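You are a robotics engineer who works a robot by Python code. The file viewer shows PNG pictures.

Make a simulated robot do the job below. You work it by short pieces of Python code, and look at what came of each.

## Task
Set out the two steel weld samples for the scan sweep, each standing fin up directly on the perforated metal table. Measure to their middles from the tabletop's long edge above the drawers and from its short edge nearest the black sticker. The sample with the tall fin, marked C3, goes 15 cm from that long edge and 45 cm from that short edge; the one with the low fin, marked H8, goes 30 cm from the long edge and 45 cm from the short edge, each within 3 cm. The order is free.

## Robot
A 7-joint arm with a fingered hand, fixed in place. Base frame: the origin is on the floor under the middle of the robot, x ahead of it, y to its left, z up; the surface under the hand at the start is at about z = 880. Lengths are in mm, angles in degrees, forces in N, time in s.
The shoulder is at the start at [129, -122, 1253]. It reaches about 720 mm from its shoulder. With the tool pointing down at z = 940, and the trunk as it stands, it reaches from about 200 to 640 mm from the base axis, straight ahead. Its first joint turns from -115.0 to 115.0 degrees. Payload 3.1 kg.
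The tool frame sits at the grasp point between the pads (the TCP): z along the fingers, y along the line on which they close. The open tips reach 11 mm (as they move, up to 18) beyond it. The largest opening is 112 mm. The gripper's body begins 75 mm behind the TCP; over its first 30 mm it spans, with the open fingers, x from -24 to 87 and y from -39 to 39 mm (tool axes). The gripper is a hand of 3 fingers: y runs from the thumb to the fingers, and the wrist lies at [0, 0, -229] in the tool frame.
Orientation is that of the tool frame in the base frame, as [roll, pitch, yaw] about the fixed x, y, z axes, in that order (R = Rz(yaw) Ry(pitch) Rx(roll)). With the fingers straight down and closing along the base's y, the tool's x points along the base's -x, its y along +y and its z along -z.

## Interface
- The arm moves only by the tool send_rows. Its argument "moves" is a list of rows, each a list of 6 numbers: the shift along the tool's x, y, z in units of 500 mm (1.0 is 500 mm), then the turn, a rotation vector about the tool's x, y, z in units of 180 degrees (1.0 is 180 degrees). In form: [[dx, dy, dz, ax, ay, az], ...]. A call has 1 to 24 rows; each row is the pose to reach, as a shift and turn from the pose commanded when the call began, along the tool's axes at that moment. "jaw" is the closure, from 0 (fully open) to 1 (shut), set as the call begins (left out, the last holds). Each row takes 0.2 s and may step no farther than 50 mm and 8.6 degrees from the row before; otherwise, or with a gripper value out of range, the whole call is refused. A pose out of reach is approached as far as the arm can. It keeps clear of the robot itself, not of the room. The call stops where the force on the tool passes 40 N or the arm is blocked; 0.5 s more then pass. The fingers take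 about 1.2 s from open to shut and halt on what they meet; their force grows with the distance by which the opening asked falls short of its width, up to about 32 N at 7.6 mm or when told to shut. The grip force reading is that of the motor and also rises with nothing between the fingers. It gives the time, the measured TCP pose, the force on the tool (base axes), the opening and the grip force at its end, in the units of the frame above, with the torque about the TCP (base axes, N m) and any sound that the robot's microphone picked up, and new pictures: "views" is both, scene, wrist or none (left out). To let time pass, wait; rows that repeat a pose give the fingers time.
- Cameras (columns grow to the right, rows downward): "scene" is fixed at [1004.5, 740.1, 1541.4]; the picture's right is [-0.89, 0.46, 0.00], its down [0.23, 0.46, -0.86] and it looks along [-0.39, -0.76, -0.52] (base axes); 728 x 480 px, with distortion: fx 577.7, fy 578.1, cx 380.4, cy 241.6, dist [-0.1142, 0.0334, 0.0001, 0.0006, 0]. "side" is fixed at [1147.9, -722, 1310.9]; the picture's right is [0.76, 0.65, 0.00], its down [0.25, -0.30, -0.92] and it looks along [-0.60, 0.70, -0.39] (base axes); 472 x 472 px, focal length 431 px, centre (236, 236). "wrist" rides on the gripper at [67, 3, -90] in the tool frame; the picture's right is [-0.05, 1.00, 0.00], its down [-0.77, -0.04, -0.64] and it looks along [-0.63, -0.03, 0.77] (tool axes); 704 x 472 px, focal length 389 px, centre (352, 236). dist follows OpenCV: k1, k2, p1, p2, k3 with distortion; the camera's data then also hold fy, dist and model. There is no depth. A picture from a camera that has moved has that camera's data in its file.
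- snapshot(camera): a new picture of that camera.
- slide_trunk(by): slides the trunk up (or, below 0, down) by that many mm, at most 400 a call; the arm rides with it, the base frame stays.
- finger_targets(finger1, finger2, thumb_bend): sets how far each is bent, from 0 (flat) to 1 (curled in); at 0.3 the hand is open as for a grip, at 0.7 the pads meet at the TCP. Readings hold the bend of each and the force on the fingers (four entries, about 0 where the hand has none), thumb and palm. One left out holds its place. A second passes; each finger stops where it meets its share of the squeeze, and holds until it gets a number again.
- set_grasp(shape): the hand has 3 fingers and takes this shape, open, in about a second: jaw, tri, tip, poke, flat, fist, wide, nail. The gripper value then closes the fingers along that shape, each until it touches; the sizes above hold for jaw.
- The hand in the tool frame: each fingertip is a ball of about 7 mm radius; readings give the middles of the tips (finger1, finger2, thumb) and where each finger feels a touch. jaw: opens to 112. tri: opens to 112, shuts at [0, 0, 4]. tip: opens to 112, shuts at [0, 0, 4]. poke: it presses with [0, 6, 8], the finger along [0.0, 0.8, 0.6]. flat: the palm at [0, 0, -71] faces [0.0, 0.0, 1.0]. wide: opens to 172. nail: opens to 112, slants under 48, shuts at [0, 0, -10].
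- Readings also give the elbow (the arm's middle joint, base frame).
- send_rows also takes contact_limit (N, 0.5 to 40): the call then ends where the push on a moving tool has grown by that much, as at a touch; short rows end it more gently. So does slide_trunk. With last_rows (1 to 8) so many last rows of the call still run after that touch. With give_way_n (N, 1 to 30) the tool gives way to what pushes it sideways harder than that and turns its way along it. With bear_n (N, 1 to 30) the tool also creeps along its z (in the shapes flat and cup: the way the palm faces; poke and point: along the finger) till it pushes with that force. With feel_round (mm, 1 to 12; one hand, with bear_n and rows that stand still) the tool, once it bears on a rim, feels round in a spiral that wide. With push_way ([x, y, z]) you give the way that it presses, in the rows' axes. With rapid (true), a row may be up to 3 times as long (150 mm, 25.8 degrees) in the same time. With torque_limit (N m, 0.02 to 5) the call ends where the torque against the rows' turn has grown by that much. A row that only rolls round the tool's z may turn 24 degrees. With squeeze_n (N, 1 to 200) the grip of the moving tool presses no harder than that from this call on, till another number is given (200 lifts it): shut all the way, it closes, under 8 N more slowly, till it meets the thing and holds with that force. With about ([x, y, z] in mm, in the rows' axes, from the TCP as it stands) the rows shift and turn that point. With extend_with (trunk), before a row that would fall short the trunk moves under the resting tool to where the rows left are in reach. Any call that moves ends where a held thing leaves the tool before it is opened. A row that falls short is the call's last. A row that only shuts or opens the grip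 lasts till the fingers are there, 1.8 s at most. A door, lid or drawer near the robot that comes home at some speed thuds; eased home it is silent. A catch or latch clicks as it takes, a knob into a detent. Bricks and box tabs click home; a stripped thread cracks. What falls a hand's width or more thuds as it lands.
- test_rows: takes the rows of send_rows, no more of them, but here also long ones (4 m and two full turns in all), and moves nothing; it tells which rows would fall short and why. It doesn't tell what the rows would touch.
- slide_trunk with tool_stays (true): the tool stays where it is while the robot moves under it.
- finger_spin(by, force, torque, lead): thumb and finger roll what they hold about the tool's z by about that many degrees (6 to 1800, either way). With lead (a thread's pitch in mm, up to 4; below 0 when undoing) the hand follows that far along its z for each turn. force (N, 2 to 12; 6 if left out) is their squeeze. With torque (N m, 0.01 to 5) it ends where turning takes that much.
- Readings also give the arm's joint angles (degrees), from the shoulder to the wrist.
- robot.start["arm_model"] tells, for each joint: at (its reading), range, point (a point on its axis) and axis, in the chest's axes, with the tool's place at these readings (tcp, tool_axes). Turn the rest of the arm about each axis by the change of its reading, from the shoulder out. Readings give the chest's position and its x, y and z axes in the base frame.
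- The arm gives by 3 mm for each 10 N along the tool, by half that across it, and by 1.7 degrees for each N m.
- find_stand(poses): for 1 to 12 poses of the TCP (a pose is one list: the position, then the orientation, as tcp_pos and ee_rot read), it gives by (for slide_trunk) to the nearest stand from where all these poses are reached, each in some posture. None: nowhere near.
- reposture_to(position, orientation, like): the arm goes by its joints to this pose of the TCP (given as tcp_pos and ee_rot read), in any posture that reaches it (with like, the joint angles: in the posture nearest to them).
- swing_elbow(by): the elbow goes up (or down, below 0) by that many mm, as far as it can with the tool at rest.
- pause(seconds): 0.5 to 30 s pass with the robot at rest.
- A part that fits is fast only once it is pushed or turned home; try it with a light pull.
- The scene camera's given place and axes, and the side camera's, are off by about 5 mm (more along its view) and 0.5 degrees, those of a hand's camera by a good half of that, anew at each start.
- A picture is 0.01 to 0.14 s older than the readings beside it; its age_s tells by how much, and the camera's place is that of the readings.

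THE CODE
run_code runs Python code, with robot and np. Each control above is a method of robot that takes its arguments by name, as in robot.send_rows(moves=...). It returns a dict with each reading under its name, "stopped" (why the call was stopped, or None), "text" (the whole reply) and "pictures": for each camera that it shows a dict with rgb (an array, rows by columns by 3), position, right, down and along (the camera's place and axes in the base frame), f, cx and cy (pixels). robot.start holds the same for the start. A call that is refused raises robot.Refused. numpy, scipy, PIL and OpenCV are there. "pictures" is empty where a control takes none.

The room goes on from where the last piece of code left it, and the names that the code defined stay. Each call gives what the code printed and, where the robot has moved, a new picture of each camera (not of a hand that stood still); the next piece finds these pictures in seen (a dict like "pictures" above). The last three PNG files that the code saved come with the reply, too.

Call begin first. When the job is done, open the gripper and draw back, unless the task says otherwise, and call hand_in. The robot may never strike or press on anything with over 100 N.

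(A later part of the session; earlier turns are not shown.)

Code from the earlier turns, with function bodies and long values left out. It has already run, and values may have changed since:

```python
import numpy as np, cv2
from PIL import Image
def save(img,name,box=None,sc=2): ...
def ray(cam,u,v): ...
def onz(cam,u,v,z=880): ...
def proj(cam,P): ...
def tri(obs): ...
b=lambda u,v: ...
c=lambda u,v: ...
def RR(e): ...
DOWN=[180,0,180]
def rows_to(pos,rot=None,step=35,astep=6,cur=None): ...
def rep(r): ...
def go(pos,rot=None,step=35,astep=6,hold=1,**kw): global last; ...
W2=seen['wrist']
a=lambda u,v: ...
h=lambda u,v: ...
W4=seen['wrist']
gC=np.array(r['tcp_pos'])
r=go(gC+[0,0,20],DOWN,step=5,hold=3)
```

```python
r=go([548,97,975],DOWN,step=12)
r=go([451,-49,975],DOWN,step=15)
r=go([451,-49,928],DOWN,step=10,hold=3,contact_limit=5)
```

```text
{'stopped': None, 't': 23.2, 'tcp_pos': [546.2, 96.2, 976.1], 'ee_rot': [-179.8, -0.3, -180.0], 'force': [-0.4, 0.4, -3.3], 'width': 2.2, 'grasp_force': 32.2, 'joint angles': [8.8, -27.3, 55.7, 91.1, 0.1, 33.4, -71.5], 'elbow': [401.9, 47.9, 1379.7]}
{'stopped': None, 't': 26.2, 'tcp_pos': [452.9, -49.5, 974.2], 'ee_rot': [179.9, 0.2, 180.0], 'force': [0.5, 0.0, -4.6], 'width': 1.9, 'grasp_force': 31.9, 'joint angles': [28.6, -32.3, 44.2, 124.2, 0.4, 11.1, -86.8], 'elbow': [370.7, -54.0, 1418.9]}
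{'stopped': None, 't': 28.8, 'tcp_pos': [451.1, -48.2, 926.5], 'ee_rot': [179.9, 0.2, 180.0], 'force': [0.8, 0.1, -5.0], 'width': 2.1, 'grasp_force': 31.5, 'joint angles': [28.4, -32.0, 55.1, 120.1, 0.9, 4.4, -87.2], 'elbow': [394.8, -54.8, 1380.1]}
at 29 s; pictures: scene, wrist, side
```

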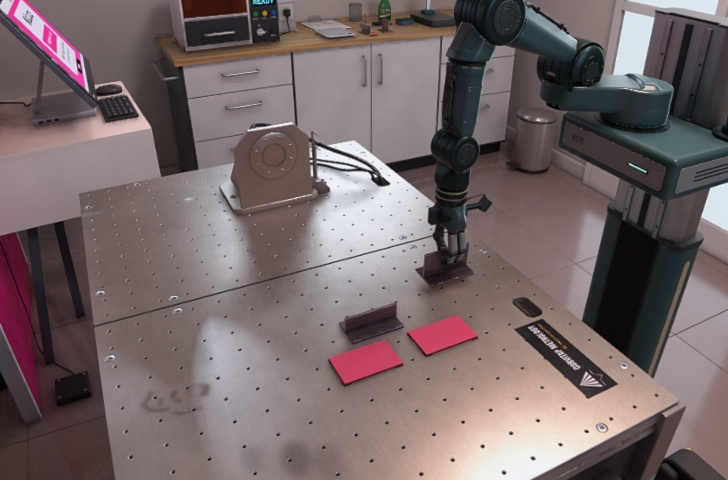

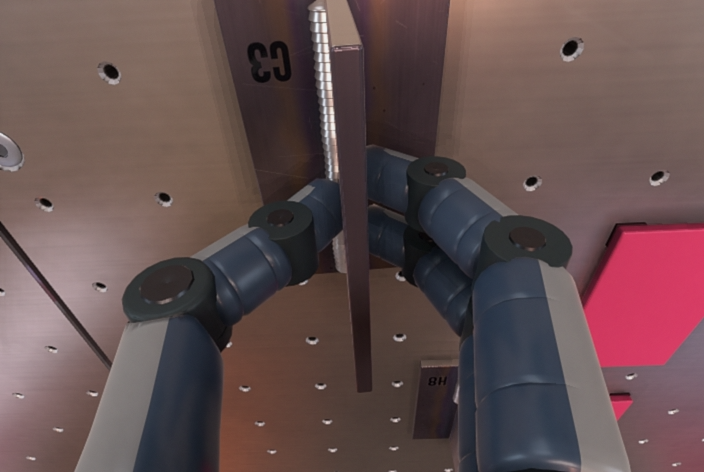

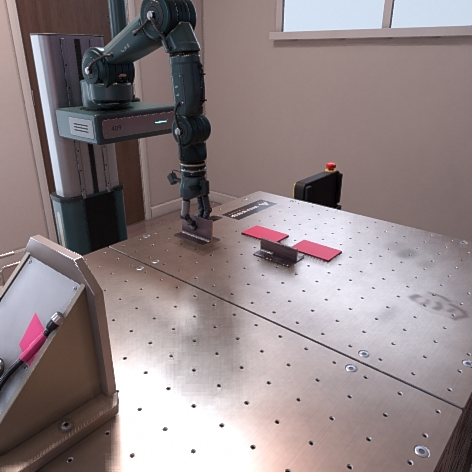

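```python
r=go([451.1,-48.2,908],None,step=1.2,hold=0,contact_limit=4)
print(r['text'])
last=r=robot.pause(seconds=0.6);print(r['text'])
```

```text
{'stopped': "stopped in row 15: the force on the tool changed by as much as was asked; the commanded pose now lies on the row's line, as far along as the tool got", 't': 32.3, 'tcp_pos': [449.8, -48.5, 913.5], 'ee_rot': [179.9, 0.2, 180.0], 'force': [0.1, 0.4, -3.3], 'width': 1.9, 'grasp_force': 32.0, 'joint angles': [28.4, -32.1, 58.4, 118.4, 1.7, 2.9, -88.0], 'elbow': [399.7, -49.7, 1368.7]}
t: 32.3
tcp_pos: [449.8, -48.5, 913.5]
ee_rot: [179.9, 0.2, 180.0]
force: [0.1, 0.4, -3.3]
wrist_torque: [0.01, 0.02, 0.02]
width: 1.9
grasp_force: 32.0
shape: jaw
bend: [0.69, 0.7, 0.7]
finger forces: [14.1, 14.8, 0.0, 0.1, 29.0, 0.0]
fingertips: [[9.9, 7.7, 3.6], [-10.5, 8.3, 3.4], [0.1, -5.1, 3.5]]
touch: [[10.3, 5.6, 4.1], [-9.3, 4.3, 4.2], [-0.1, 0.6, 2.6]]
joint angles: [28.4, -32.1, 58.4, 118.4, 1.7, 2.9, -88.0]
elbow: [399.7, -49.7, 1368.7]
joints allow a turn about the tool's z of: [360.0, -90.0]
trunk travel left (down, up): [-850.0, 140.0]
chest position: [2.3, 0.3, 1272.5]
chest axes: [[1.0, 0.0, -0.0022], [0.0, 1.0, -0.0004], [0.0022, 0.0004, 1.0]]
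stopped in row 15: the force on the tool changed by as much as was asked; the commanded pose now lies on the row's line, as far along as the tool got
t: 32.9
tcp_pos: [449.7, -48.4, 913.6]
ee_rot: [179.9, 0.2, 180.0]
force: [0.3, -0.4, -3.9]
mean force: [-0.06, -0.48, -3.59]
wrist_torque: [0.03, -0.01, 0.02]
width: 1.9
grasp_force: 32.1
shape: jaw
bend: [0.69, 0.7, 0.7]
finger forces: [14.3, 14.7, 0.1, 0.0, 28.9, 0.0]
fingertips: [[9.9, 7.7, 3.6], [-10.5, 8.3, 3.4], [0.1, -5.1, 3.5]]
touch: [[8.8, 4.4, 2.4], [-10.0, 3.6, 3.4], [0.4, 0.5, 3.0]]
joint angles: [28.4, -32.1, 58.4, 118.4, 1.7, 2.8, -87.9]
elbow: [399.7, -49.7, 1368.7]
trunk travel left (down, up): [-850.0, 140.0]
chest position: [2.2, 0.4, 1272.6]
chest axes: [[1.0, 0.0, -0.0022], [0.0, 1.0, -0.0004], [0.0022, 0.0004, 1.0]]
at 33 s; pictures: scene, wrist, side
```

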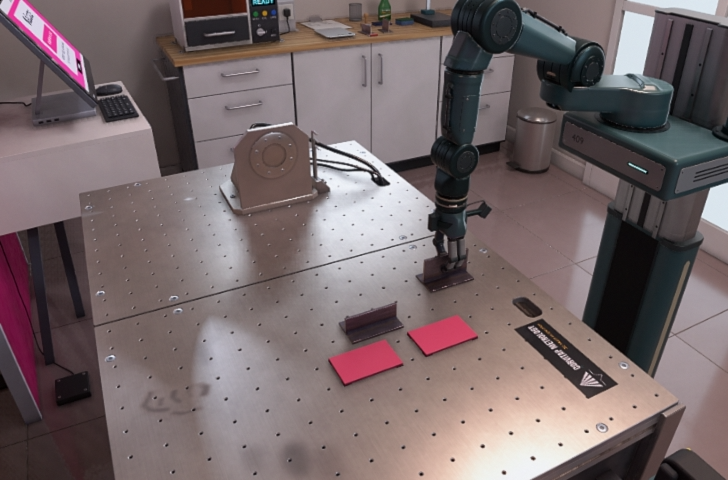

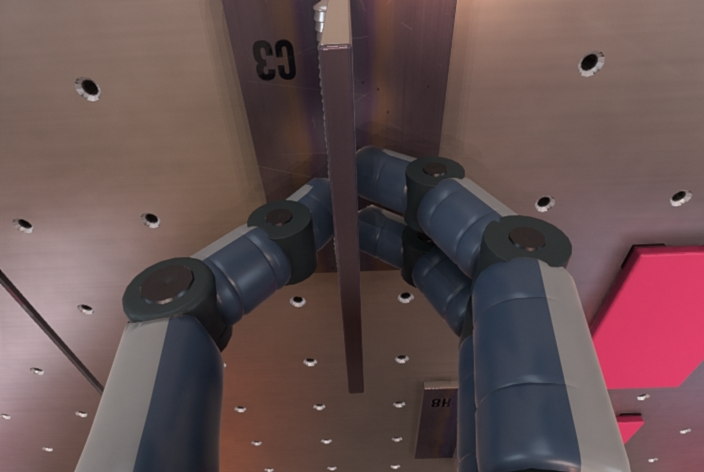

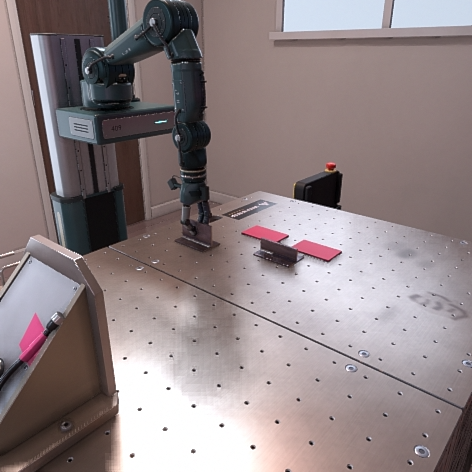

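```python
last=r=robot.send_rows(moves=[[0,0,0.5/500,0,0,0],[0,0,1/500,0,0,0]]+[[0,0,1/500,0,0,0]]*4,contact_limit=8);rep(r);print(r.get('mean force'))
```

```text
{'stopped': None, 't': 34.3, 'tcp_pos': [450.8, -47.8, 913.7], 'ee_rot': [179.9, 0.2, 180.0], 'force': [0.2, 0.1, -2.4], 'width': 1.8, 'grasp_force': 32.3, 'joint angles': [28.3, -32.1, 58.5, 118.3, 1.8, 2.9, -88.0], 'elbow': [399.7, -49.7, 1368.7]}
[-0.04, -0.22, -2.12]
at 34 s; pictures: scene, wrist, side
```

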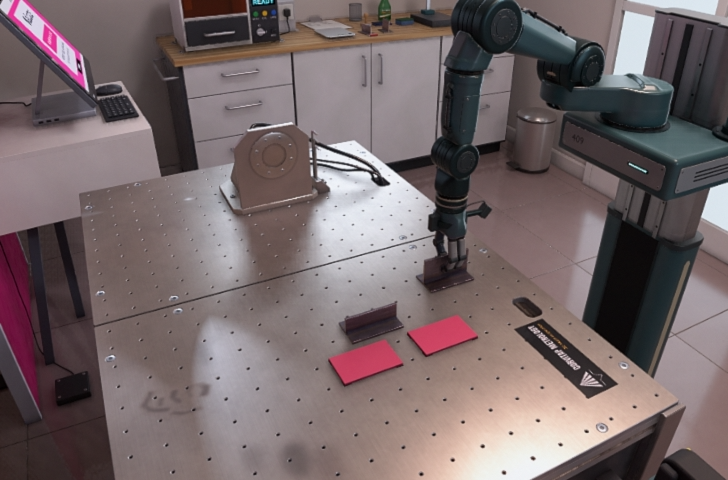

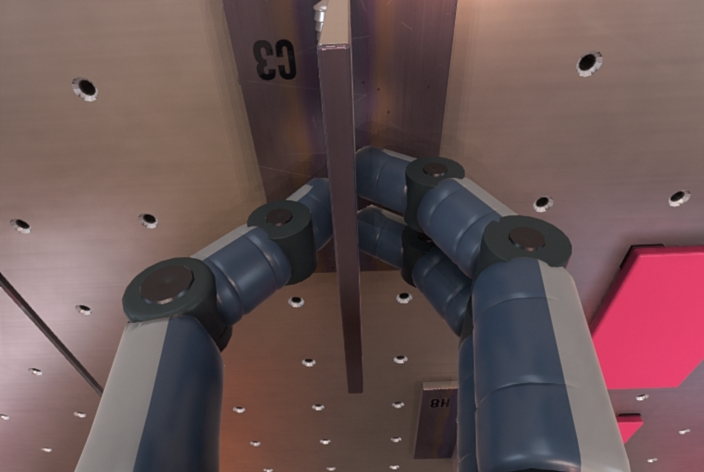

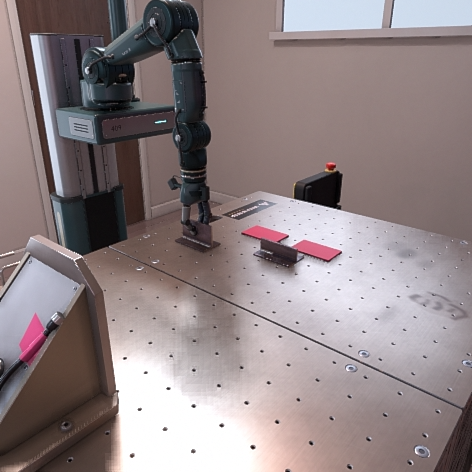

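```python
last=r=robot.send_rows(moves=[[0,0,0.5/500,0,0,0],[0,0,1/500,0,0,0]]+[[0,0,1/500,0,0,0]]*4,contact_limit=8);rep(r);print(r.get('mean force'))
if r['mean force'][2]>-1.5:
    last=r=robot.send_rows(moves=[[0]*6]*6,jaw=0.5);rep(r)
    p=np.array(r['tcp_pos'])
    r=go([p[0],p[1],1010],None,step=15)
```

```text
{'stopped': None, 't': 35.7, 'tcp_pos': [451.2, -48.0, 913.5], 'ee_rot': [179.9, 0.2, 180.0], 'force': [0.2, -0.5, 0.9], 'width': 1.9, 'grasp_force': 31.8, 'joint angles': [28.3, -32.1, 58.6, 118.0, 1.9, 3.1, -88.1], 'elbow': [402.3, -52.7, 1367.4]}
[-0.98, 0.79, 1.12]
{'stopped': None, 't': 38.5, 'tcp_pos': [450.9, -48.1, 913.2], 'ee_rot': [179.9, 0.2, 180.0], 'force': [-0.5, 0.0, 0.6], 'width': 55.6, 'grasp_force': 0.0, 'joint angles': [28.2, -32.0, 58.6, 118.2, 1.5, 2.8, -87.7], 'elbow': [402.3, -52.7, 1367.4]}
{'stopped': None, 't': 40.5, 'tcp_pos': [450.8, -49.4, 1008.2], 'ee_rot': [179.9, 0.2, 180.0], 'force': [-0.4, -0.5, 0.5], 'width': 55.6, 'grasp_force': 0.0, 'joint angles': [28.4, -32.1, 35.8, 126.8, 0.3, 17.1, -86.5], 'elbow': [346.3, -57.6, 1448.6]}
at 40 s; pictures: scene, wrist, side
```

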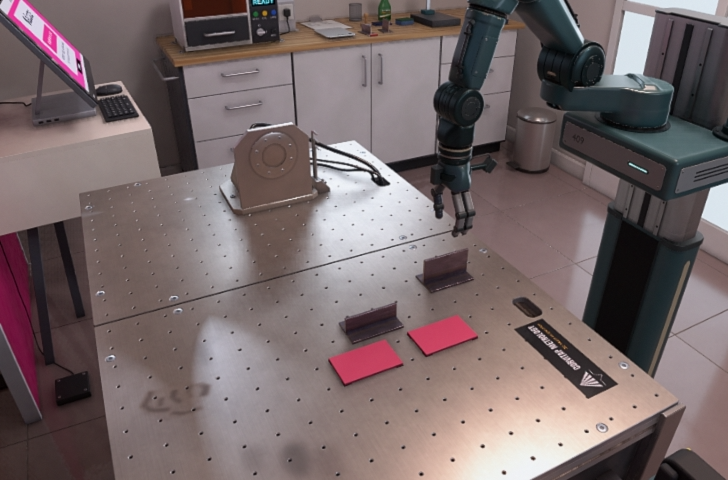

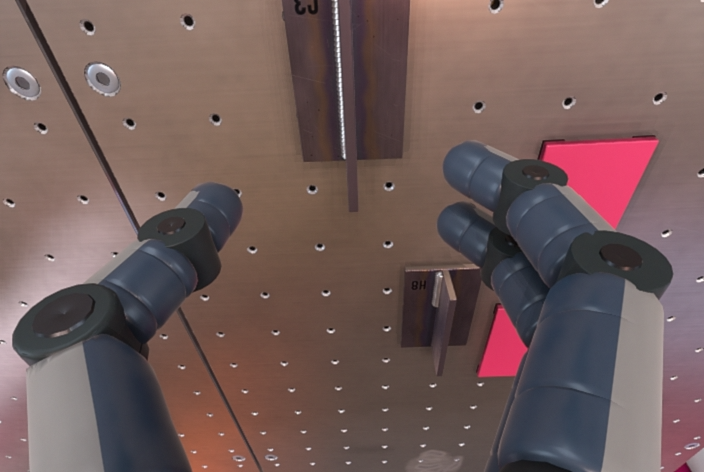

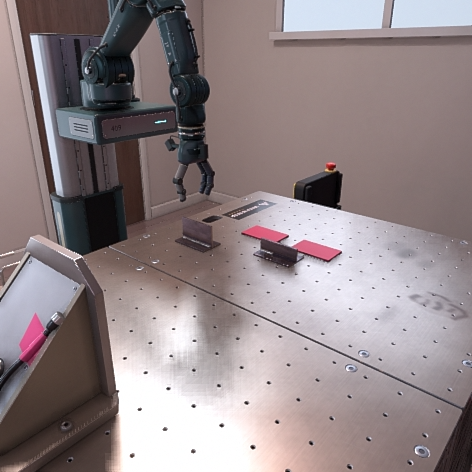

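```python
r=go([645,14,1000],DOWN,step=25)
r=go([645,14,945],DOWN,step=12,hold=2,views='wrist')
W5=r['pictures']['wrist'];save(W5['rgb'],'a.png',None,2)
```

```text
{'stopped': None, 't': 42.9, 'tcp_pos': [645.9, 14.0, 999.5], 'ee_rot': [180.0, 0.1, 179.9], 'force': [-0.5, 0.0, 0.3], 'width': 55.6, 'grasp_force': 0.0, 'joint angles': [8.0, -12.3, 71.0, 50.2, 0.1, 58.7, -85.7], 'elbow': [429.2, -1.7, 1318.8]}
{'stopped': None, 't': 44.4, 'tcp_pos': [644.8, 15.2, 944.8], 'ee_rot': [-179.9, 0.2, -180.0], 'force': [-0.1, 0.0, -0.7], 'width': 55.6, 'grasp_force': 0.1, 'joint angles': [6.4, -10.2, 81.0, 43.7, 0.1, 55.1, -86.2], 'elbow': [434.1, -1.1, 1277.6]}
at 44 s; pictures: scene, wrist, side, a.png
```

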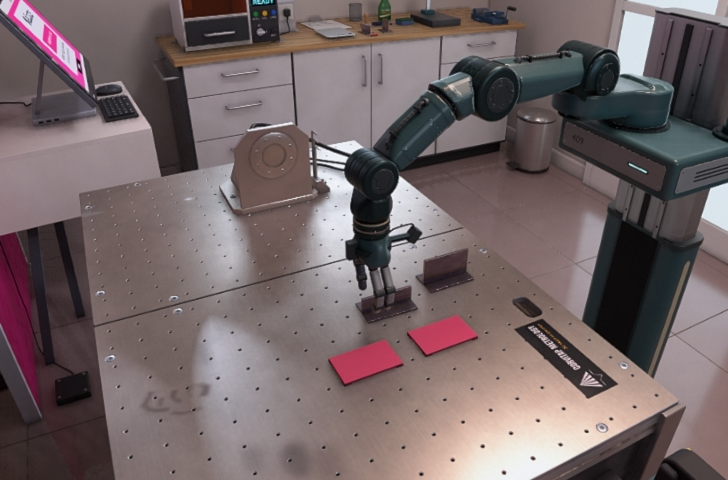

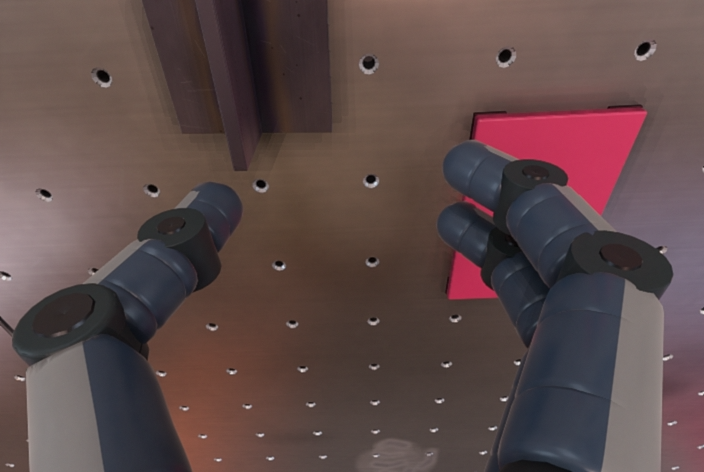

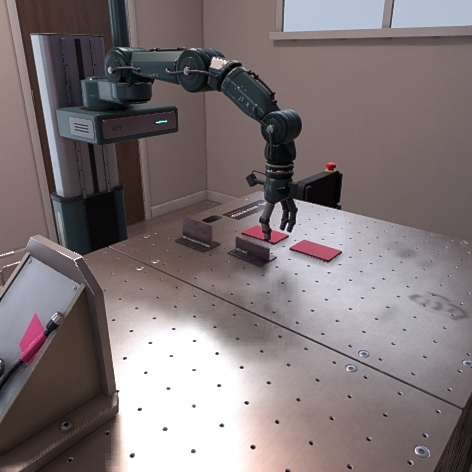

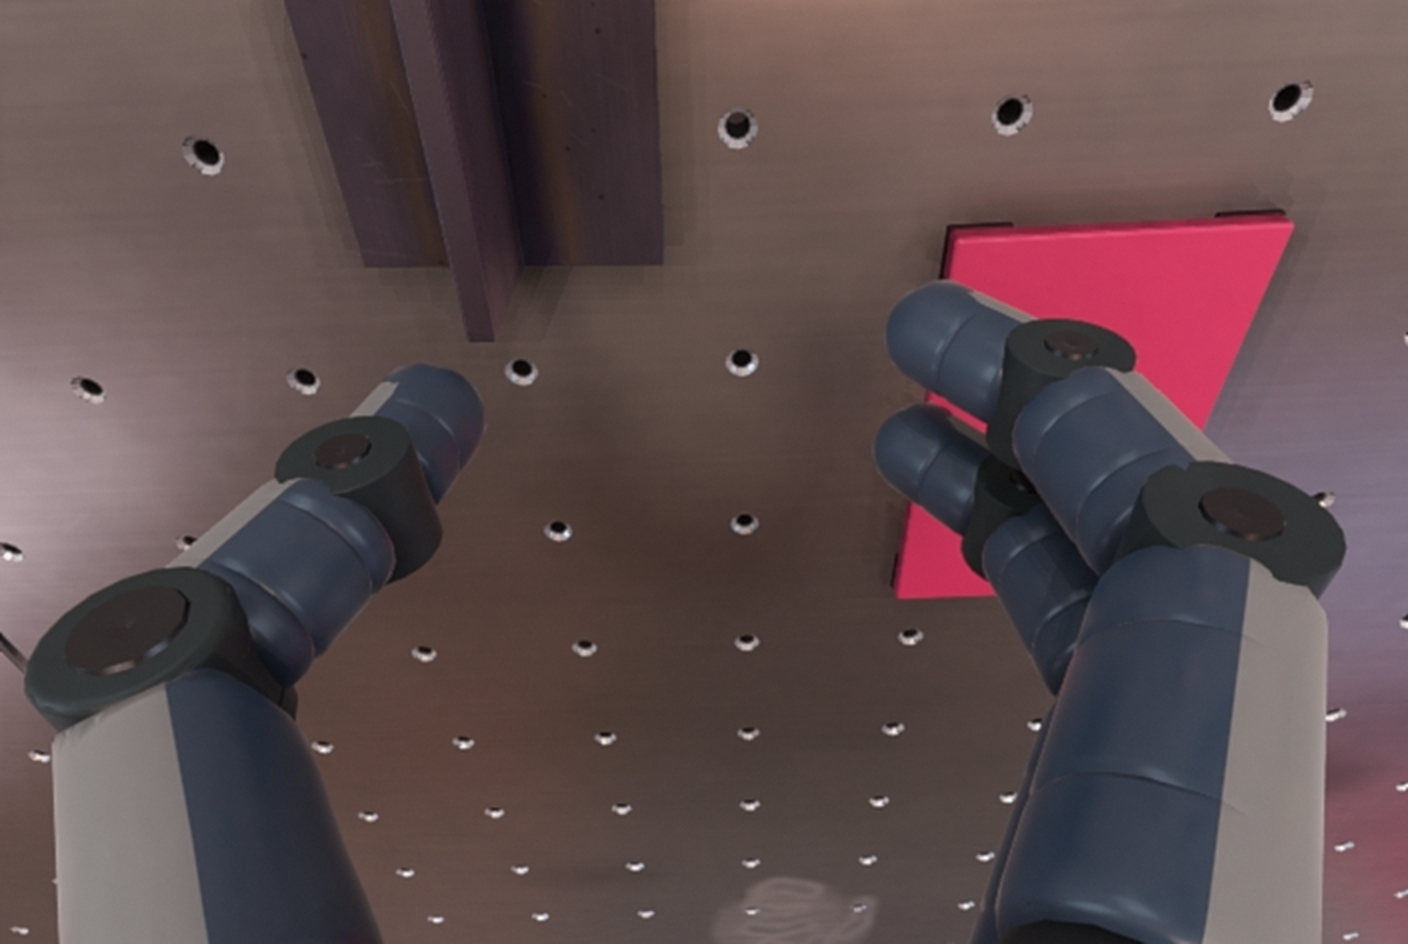

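```python
Sa=seen['scene']
r=go([645,15,1010],DOWN,step=20)
r=go([545,-20,1030],DOWN,step=25,hold=2,views='both')
W6=r['pictures']['wrist'];Sb=r['pictures']['scene']
last=robot.pause(seconds=3)
W7=robot.snapshot(camera='wrist')['pictures']['wrist']
print('change in wrist picture',np.abs(cv2.GaussianBlur(W6['rgb'].astype(float),(7,7),0)-cv2.GaussianBlur(W7['rgb'].astype(float),(7,7),0)).max())
save(W7['rgb'],'a.png',None,2)
save(Sb['rgb'],'b.png',(300,230,520,400),5)
```

```text
{'stopped': None, 't': 45.6, 'tcp_pos': [644.4, 15.2, 1010.6], 'ee_rot': [179.8, -0.3, 180.0], 'force': [0.6, 0.5, -0.7], 'width': 55.6, 'grasp_force': 0.1, 'joint angles': [7.8, -11.8, 69.4, 50.3, 0.3, 60.4, -86.0], 'elbow': [430.4, -3.5, 1325.1]}
{'stopped': None, 't': 47.2, 'tcp_pos': [546.0, -21.9, 1029.5], 'ee_rot': [179.8, -0.1, 179.9], 'force': [-0.4, 0.1, -0.6], 'width': 55.6, 'grasp_force': 0.1, 'joint angles': [19.7, -23.8, 43.8, 98.8, 0.3, 37.4, -86.1], 'elbow': [379.0, -34.2, 1420.7]}
change in wrist picture 30.70703125
at 50 s; pictures: scene, wrist, side, a.png, b.png
```

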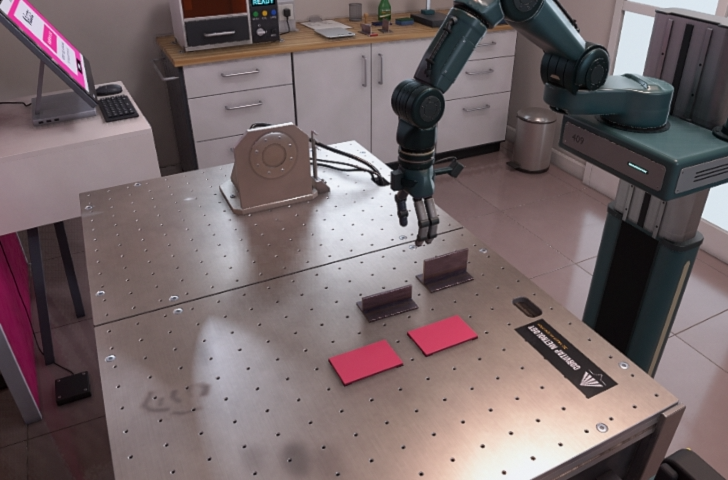

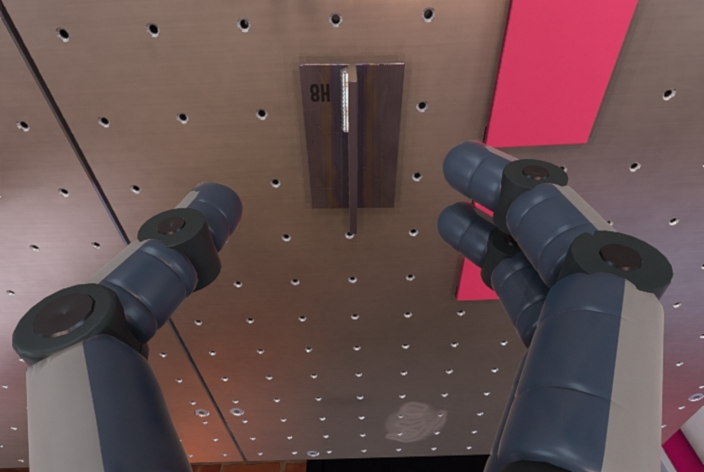

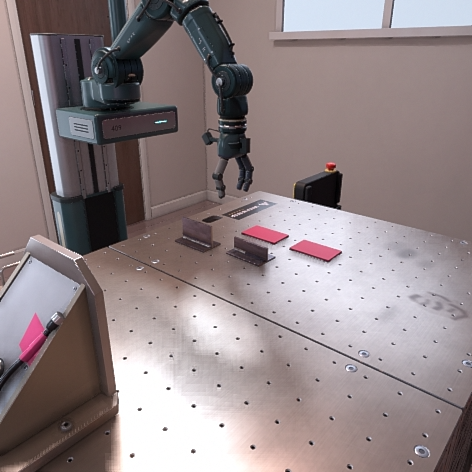

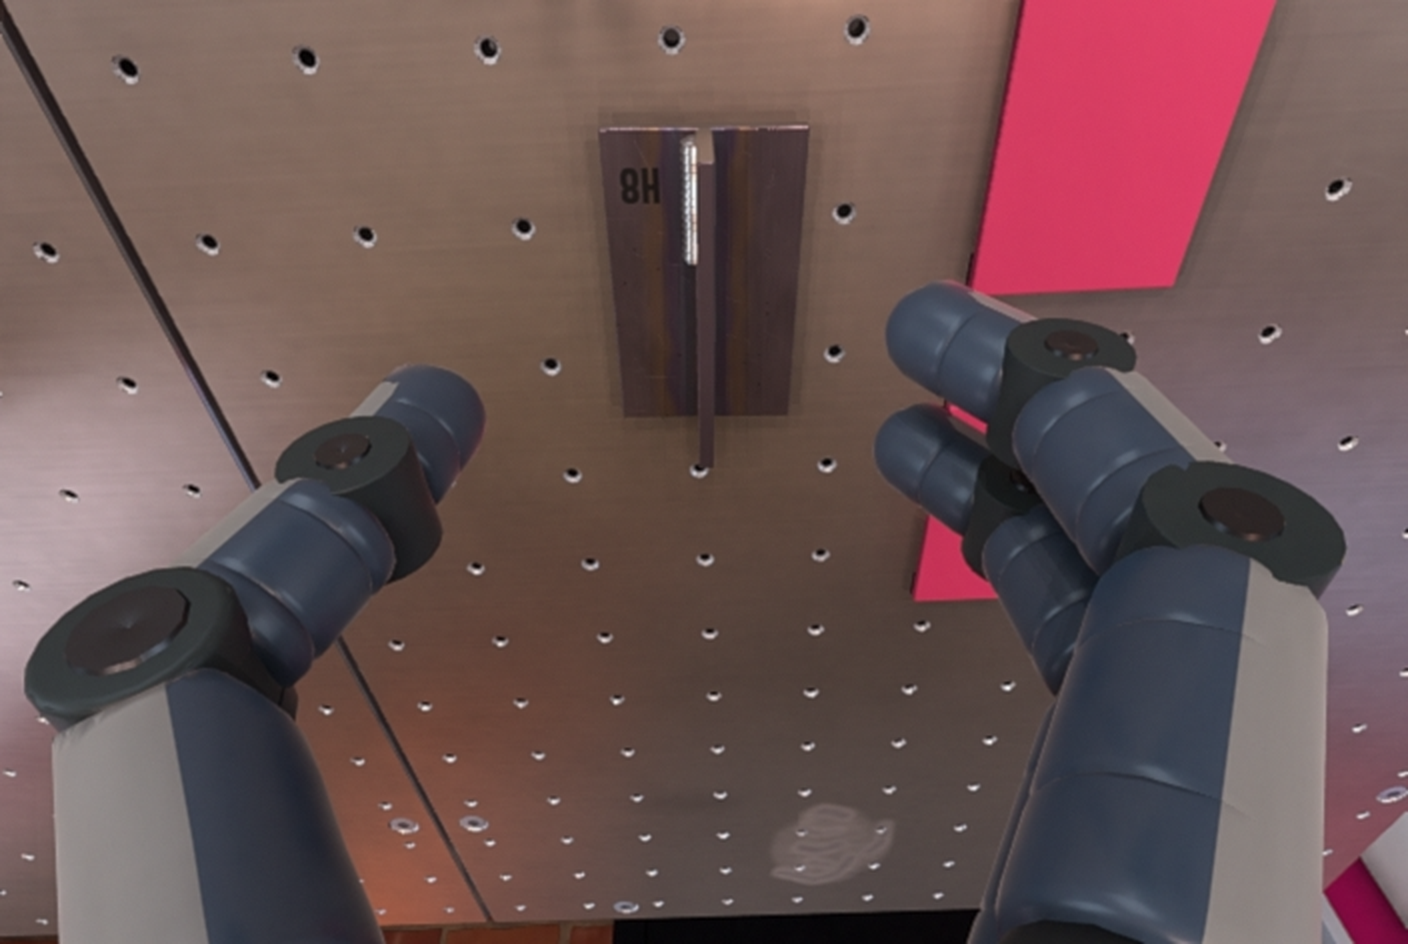

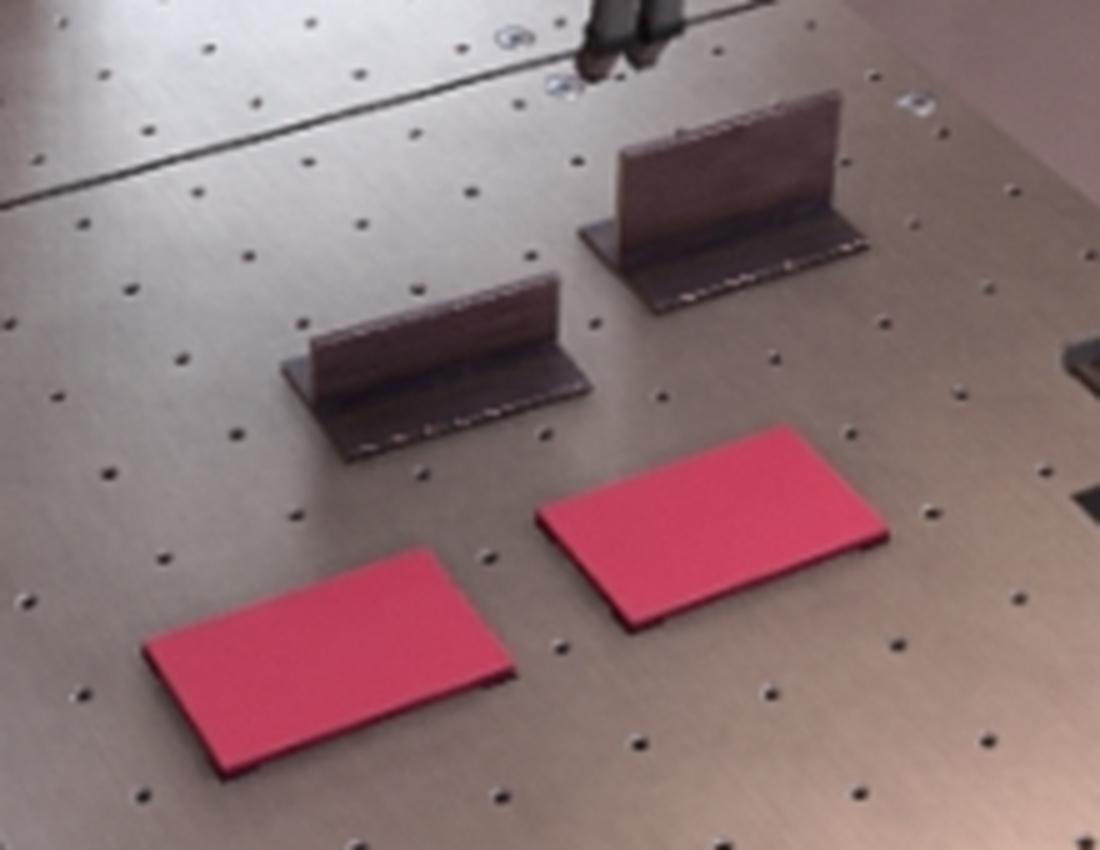

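```python
c4=[onz(W7,*h(*p),884) for p in [(599,130),(809,126),(625,416),(788,414)]];print(c4,np.mean(c4,0))
print('fin',onz(W7,*h(706,163),917),onz(W7,*h(706,467),917))
b5=lambda u,v:(300+u/5-.5,230+v/5-.5)
print('scene H8',(onz(Sb,*b5(282,367),883)+onz(Sb,*b5(592,385),883))/2)
print('scene C3',(onz(Sb,*b5(579,232),883)+onz(Sb,*b5(869,242),883))/2)
```

```text
[array([542.7, -50.1, 884. ]), array([544.6,  10.2, 884. ]), array([643., -54., 884.]), array([645.2,   6.1, 884. ])] [593.9 -21.9 884. ]
fin [543.  -19.5 917. ] [642.1 -24.2 917. ]
scene H8 [599.1 -25.1 883. ]
scene C3 [453.6 -53.6 883. ]
at 50 s; pictures: none, as the robot has not moved
```

```python
YH=[180,0,177.5]
r=go([595,-22,1000],YH,step=20)
r=go([595,-22,945],YH,step=12,hold=2,views='wrist')
W8=r['pictures']['wrist']
im=W8['rgb'].copy()
for P in [(543,-19.5,917),(642,-24.2,917),(643,-54,884),(645,6,884)]:
    u,v=proj(W8,P);cv2.circle(im,(int(round(u)),int(round(v))),3,(0,255,0),1)
save(im,'a.png',None,2)
```

```text
{'stopped': None, 't': 51.1, 'tcp_pos': [594.0, -20.4, 1001.1], 'ee_rot': [-179.7, -0.1, 177.9], 'force': [0.4, 0.5, 0.6], 'width': 55.6, 'grasp_force': 0.1, 'joint angles': [15.7, -18.3, 57.3, 79.1, -0.4, 43.6, -85.0], 'elbow': [411.5, -27.5, 1372.7]}
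{'stopped': None, 't': 52.6, 'tcp_pos': [594.8, -22.3, 944.0], 'ee_rot': [179.9, 0.2, 177.3], 'force': [-0.3, 0.0, 0.5], 'width': 55.6, 'grasp_force': 0.1, 'joint angles': [15.1, -17.0, 67.7, 74.1, 0.2, 38.0, -85.5], 'elbow': [425.1, -28.4, 1330.2]}
at 53 s; pictures: scene, wrist, side, a.png
```

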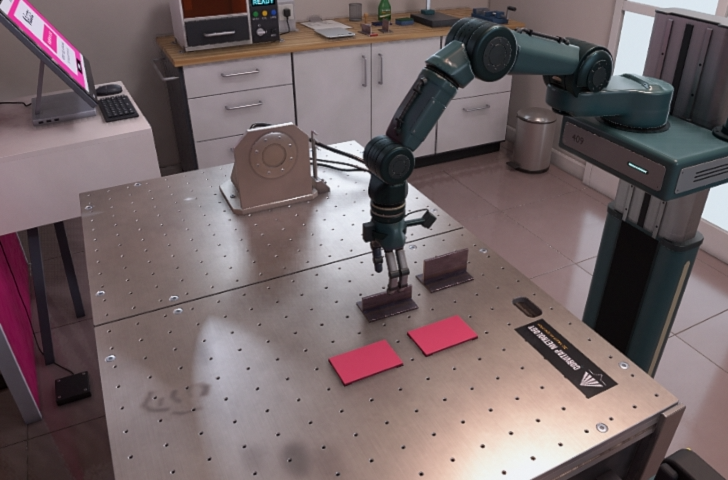

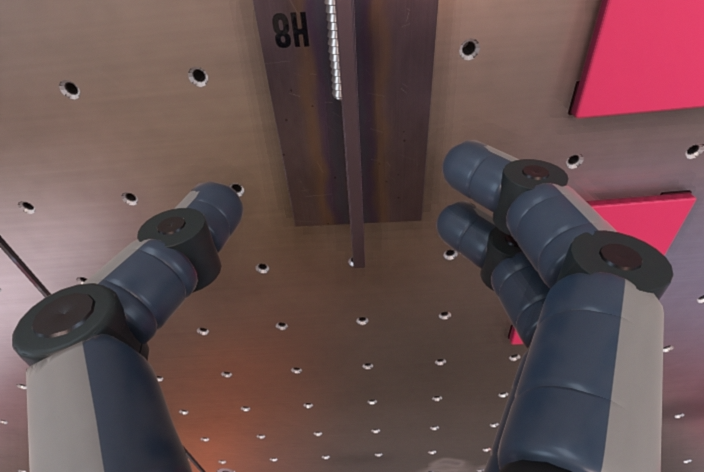

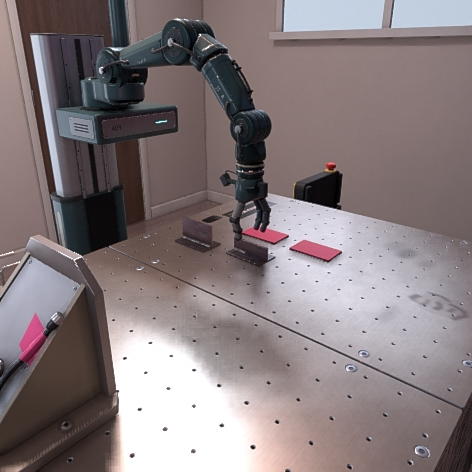

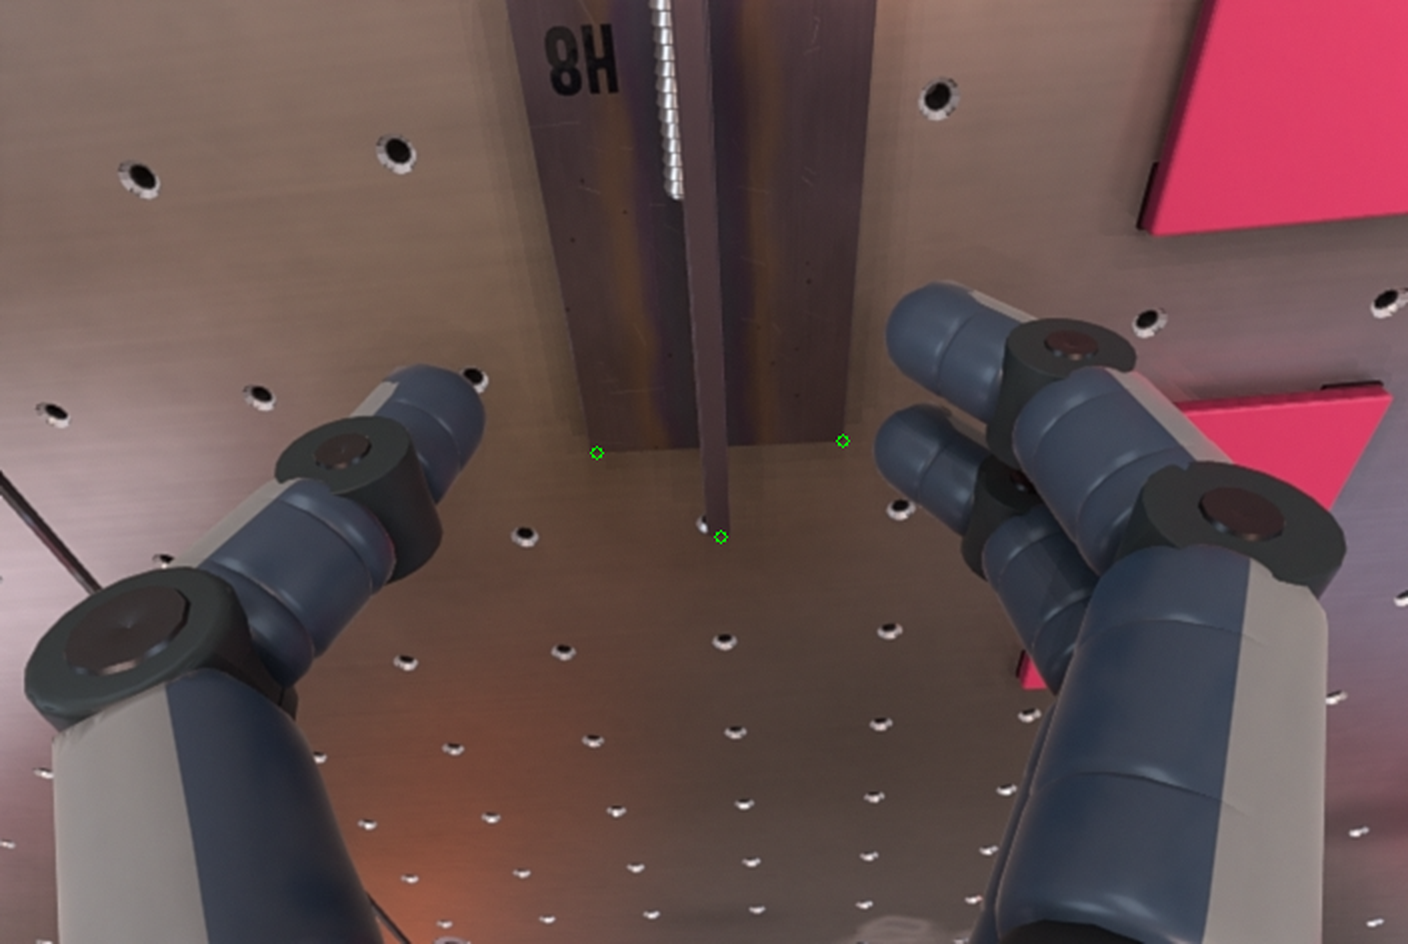

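```python
r=go([594.5,-22.3,906],YH,step=6,contact_limit=5)
if r['stopped'] is None:
    last=r=robot.send_rows(moves=[[0]*6]*8,jaw=1.0);rep(r);print(r['fingertips'],r['finger forces'])
    gH=np.array(r['tcp_pos'])
    r=go(gH+[0,0,20],None,step=5,hold=3);print(r['mean force'])
```

```text
{'stopped': None, 't': 54.5, 'tcp_pos': [596.0, -22.0, 905.4], 'ee_rot': [179.9, 0.2, 177.3], 'force': [0.0, 0.5, -0.1], 'width': 55.6, 'grasp_force': 0.2, 'joint angles': [14.1, -15.8, 75.3, 68.8, 0.2, 35.6, -85.8], 'elbow': [430.1, -25.9, 1299.6]}
{'stopped': None, 't': 58.1, 'tcp_pos': [595.8, -22.1, 905.0], 'ee_rot': [179.8, 0.2, 177.3], 'force': [0.3, -0.5, 0.4], 'width': 3.2, 'grasp_force': 32.1, 'joint angles': [14.2, -15.8, 75.3, 68.9, 0.3, 35.5, -86.0], 'elbow': [432.1, -27.3, 1299.0]}
[[9.8, 7.4, 4.5], [-9.8, 8.5, 4.2], [-0.2, -4.1, 2.4]] [14.5, 14.3, 0.1, 0.0, 28.5, 0.1]
{'stopped': None, 't': 59.6, 'tcp_pos': [595.1, -21.5, 926.2], 'ee_rot': [179.9, 0.2, 177.3], 'force': [0.1, 0.3, -4.1], 'width': 3.2, 'grasp_force': 32.2, 'joint angles': [14.7, -16.5, 70.9, 72.4, 0.2, 36.4, -85.6], 'elbow': [430.0, -28.8, 1318.6]}
[-0.1, -0.19, -3.05]
at 60 s; pictures: scene, wrist, side
```

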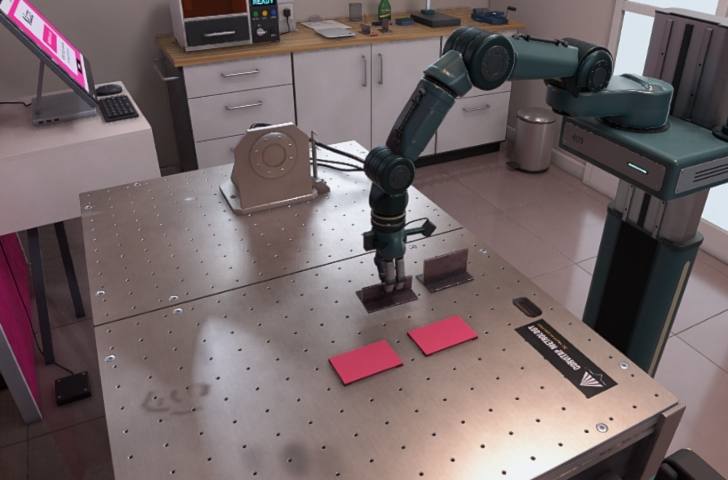

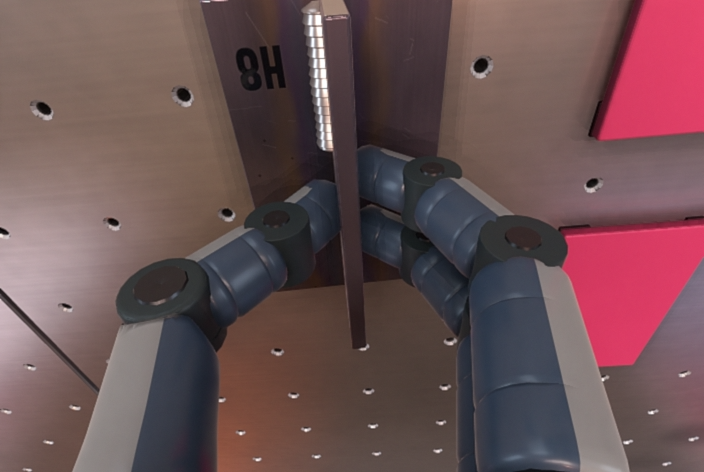

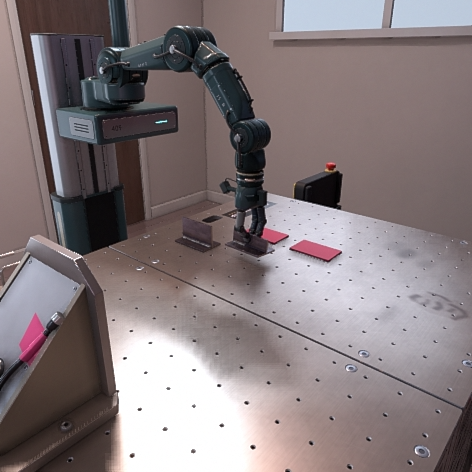

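```python
r=go([601.5,-48,926],DOWN,step=6,astep=1,hold=2)
r=go([601.5,-48,912],None,step=4,hold=1,contact_limit=4)
r=go([601.5,-48,902],None,step=0.8,hold=0,contact_limit=4)
for i in range(4):
    last=r=robot.pause(seconds=0.6);print(r['tcp_pos'],r['mean force'])
    if r['mean force'][2]>-0.8: break
    last=r=robot.send_rows(moves=[[0,0,0.4/500,0,0,0],[0,0,0.8/500,0,0,0]],contact_limit=8)
```

```text
{'stopped': None, 't': 61.3, 'tcp_pos': [602.5, -50.0, 926.5], 'ee_rot': [-179.8, -0.2, -179.9], 'force': [-0.3, -1.2, -2.9], 'width': 3.2, 'grasp_force': 31.5, 'joint angles': [16.2, -14.7, 73.0, 67.3, 0.0, 39.7, -91.6], 'elbow': [431.8, -41.3, 1308.0]}
{'stopped': None, 't': 62.5, 'tcp_pos': [601.3, -45.5, 912.3], 'ee_rot': [-179.8, -0.2, -179.9], 'force': [-0.4, 0.1, -4.2], 'width': 3.2, 'grasp_force': 32.3, 'joint angles': [15.7, -14.4, 75.8, 65.6, -0.1, 38.7, -91.4], 'elbow': [431.8, -44.1, 1296.4]}
{'stopped': "stopped in row 12: the force on the tool changed by as much as was asked; the commanded pose now lies on the row's line, as far along as the tool got", 't': 65.4, 'tcp_pos': [601.8, -47.4, 905.3], 'ee_rot': [-179.9, -0.2, -179.9], 'force': [-0.2, 0.1, -1.7], 'width': 3.1, 'grasp_force': 31.6, 'joint angles': [15.7, -14.1, 77.0, 64.6, 0.1, 38.5, -91.8], 'elbow': [432.6, -43.0, 1292.0]}
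[601.8, -47.3, 905.3] [0.02, 0.01, -1.37]
[601.8, -47.4, 905.1] [0.21, -0.34, -0.9]
[601.8, -47.4, 904.8] [0.21, -0.77, 1.56]
at 68 s; pictures: scene, wrist, side
```

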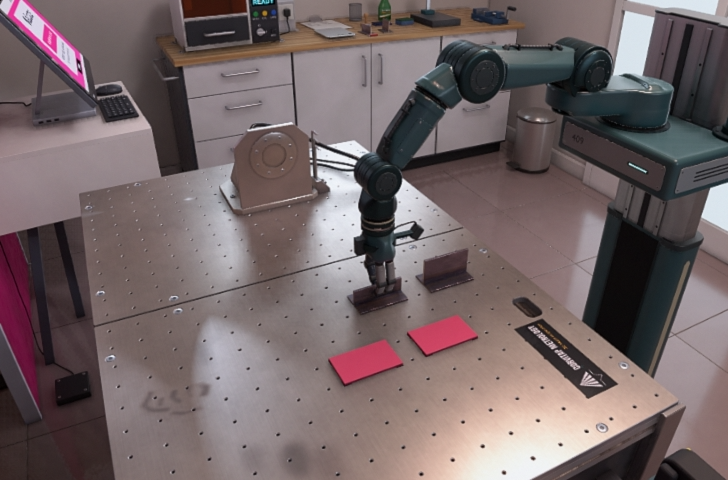

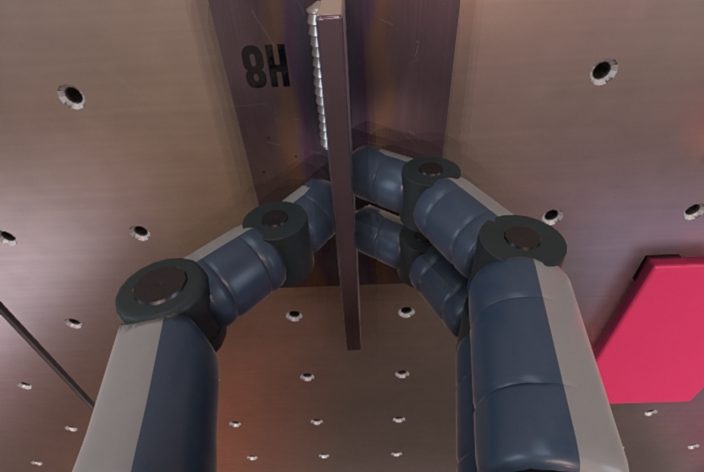

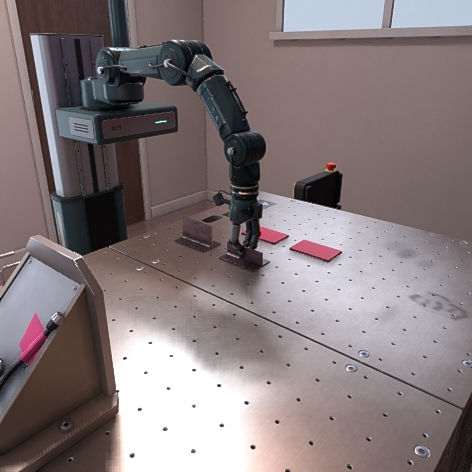

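```python
last=r=robot.send_rows(moves=[[0]*6]*6,jaw=0.5);rep(r)
p=np.array(r['tcp_pos'])
r=go([p[0],p[1],1020],None,step=15)
r=go([450,-48,1120],DOWN,step=30,jaw=0.0)
print(robot.test_rows(moves=rows_to([340,-60,1180],[180,-12,180]))['text'])
print(robot.test_rows(moves=rows_to([340,-60,1180],[180,12,180]))['text'])
print(RR([180,12,180]).apply([0,0,1]),RR([180,-12,180]).apply([0,0,1]))
```

```text
{'stopped': None, 't': 71.1, 'tcp_pos': [600.1, -48.3, 904.6], 'ee_rot': [-179.8, -0.2, -179.9], 'force': [-0.7, -0.3, 0.6], 'width': 55.1, 'grasp_force': 0.0, 'joint angles': [15.6, -14.0, 77.3, 64.4, 0.0, 38.4, -91.6], 'elbow': [432.5, -42.9, 1290.0]}
{'stopped': None, 't': 73.1, 'tcp_pos': [601.1, -48.0, 1019.4], 'ee_rot': [-179.8, -0.1, -179.9], 'force': [0.5, 0.0, -0.2], 'width': 55.1, 'grasp_force': 0.1, 'joint angles': [17.2, -16.2, 56.1, 76.0, 0.0, 47.9, -91.1], 'elbow': [407.4, -45.7, 1374.9]}
{'stopped': None, 't': 75.3, 'tcp_pos': [451.6, -47.9, 1119.0], 'ee_rot': [-179.8, -0.2, -179.9], 'force': [-0.7, 0.1, 0.8], 'width': 112.1, 'grasp_force': 0.1, 'joint angles': [25.0, -27.2, 13.1, 124.8, 0.0, 42.2, -87.9], 'elbow': [274.2, -57.3, 1495.4]}
every row is in reach
fingertips at the last pose, as now bent (base frame): [[328.0, 3.0, 1178.0], [347.0, 3.0, 1174.0], [338.0, -124.0, 1176.0]]
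every row is in reach
fingertips at the last pose, as now bent (base frame): [[330.0, 3.0, 1174.0], [349.0, 3.0, 1178.0], [339.0, -124.0, 1176.0]]
[ 0.2  0.  -1. ] [-0.2  0.  -1. ]
at 75 s; pictures: scene, wrist, side
```

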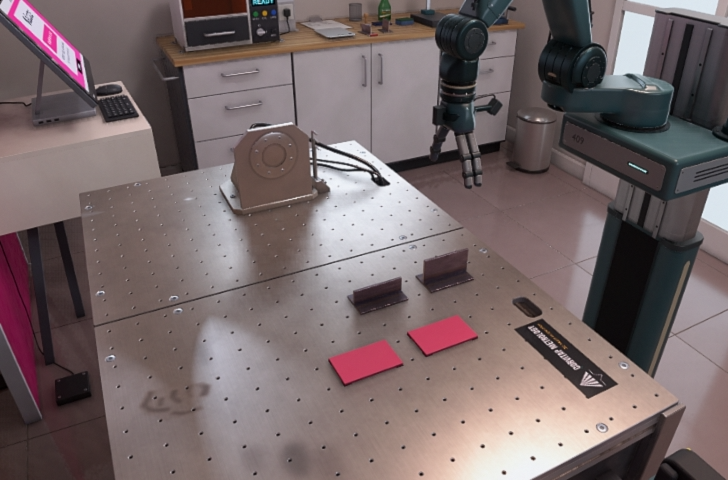

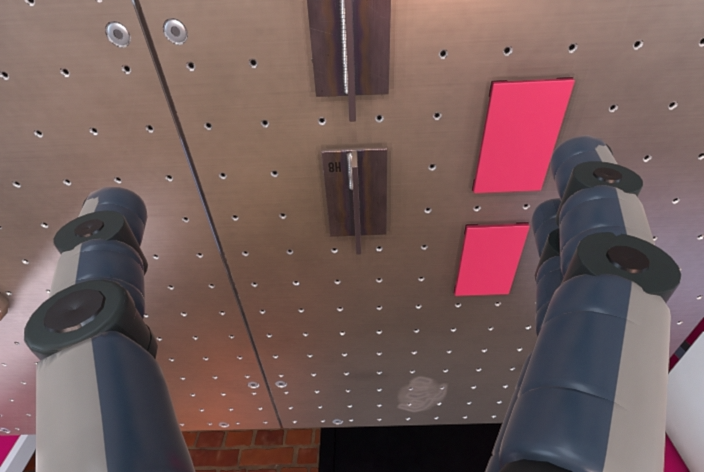

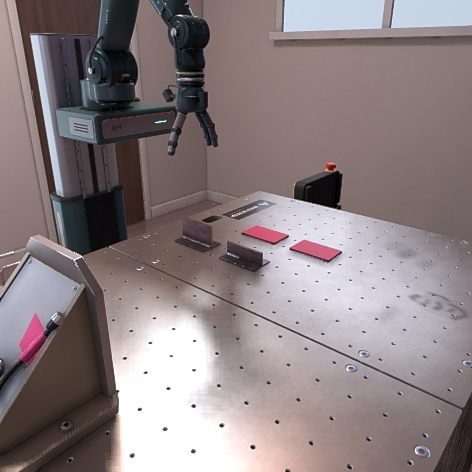

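```python
t=robot.test_rows(moves=rows_to([420,140,1170],[180,-22,180]))['text'];print(t)
if t.startswith('every'):
    r=go([420,140,1170],[180,-22,180],step=25,astep=4,hold=3,views='both')
    W9=r['pictures']['wrist'];S9=r['pictures']['scene']
    def rect(cam,name,z=882):
        xs=np.arange(250,800,.5);ys=np.arange(-200,460,.5)
        Y,X=np.meshgrid(ys,xs);P=np.stack([X,Y,np.full_like(X,z)],-1).reshape(-1,3)
        uv=proj(cam,P);m=uv.reshape(2,*X.shape).astype(np.float32)
        im=cv2.remap(cam['rgb'],m[0],m[1],cv2.INTER_CUBIC)
        f=lambda x,y:(int((y+200)*2),int((x-250)*2))
        cv2.line(im,f(301,-200),f(301,460),(0,255,0),1);cv2.line(im,f(250,402),f(800,402),(0,255,0),1)
        for x in (451,601): cv2.rectangle(im,f(x-50,-78),f(x+50,-18),(0,255,0),1)
        Image.fromarray(im).save(name)
    rect(W9,'a.png');rect(S9,'b.png');rect(robot.snapshot(camera='side')['pictures']['side'],'c.png')
```

```text
every row is in reach
fingertips at the last pose, as now bent (base frame): [[408.0, 203.0, 1171.0], [426.0, 203.0, 1164.0], [417.0, 76.0, 1168.0]]
{'stopped': None, 't': 77.7, 'tcp_pos': [418.8, 138.9, 1170.1], 'ee_rot': [179.8, -21.7, -179.8], 'force': [-0.3, 0.4, -0.2], 'width': 112.1, 'grasp_force': 0.0, 'joint angles': [1.7, -26.9, 22.8, 99.2, 9.4, 77.7, -68.7], 'elbow': [311.9, 47.9, 1476.4]}
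at 78 s; pictures: scene, wrist, side, a.png, b.png, c.png
```

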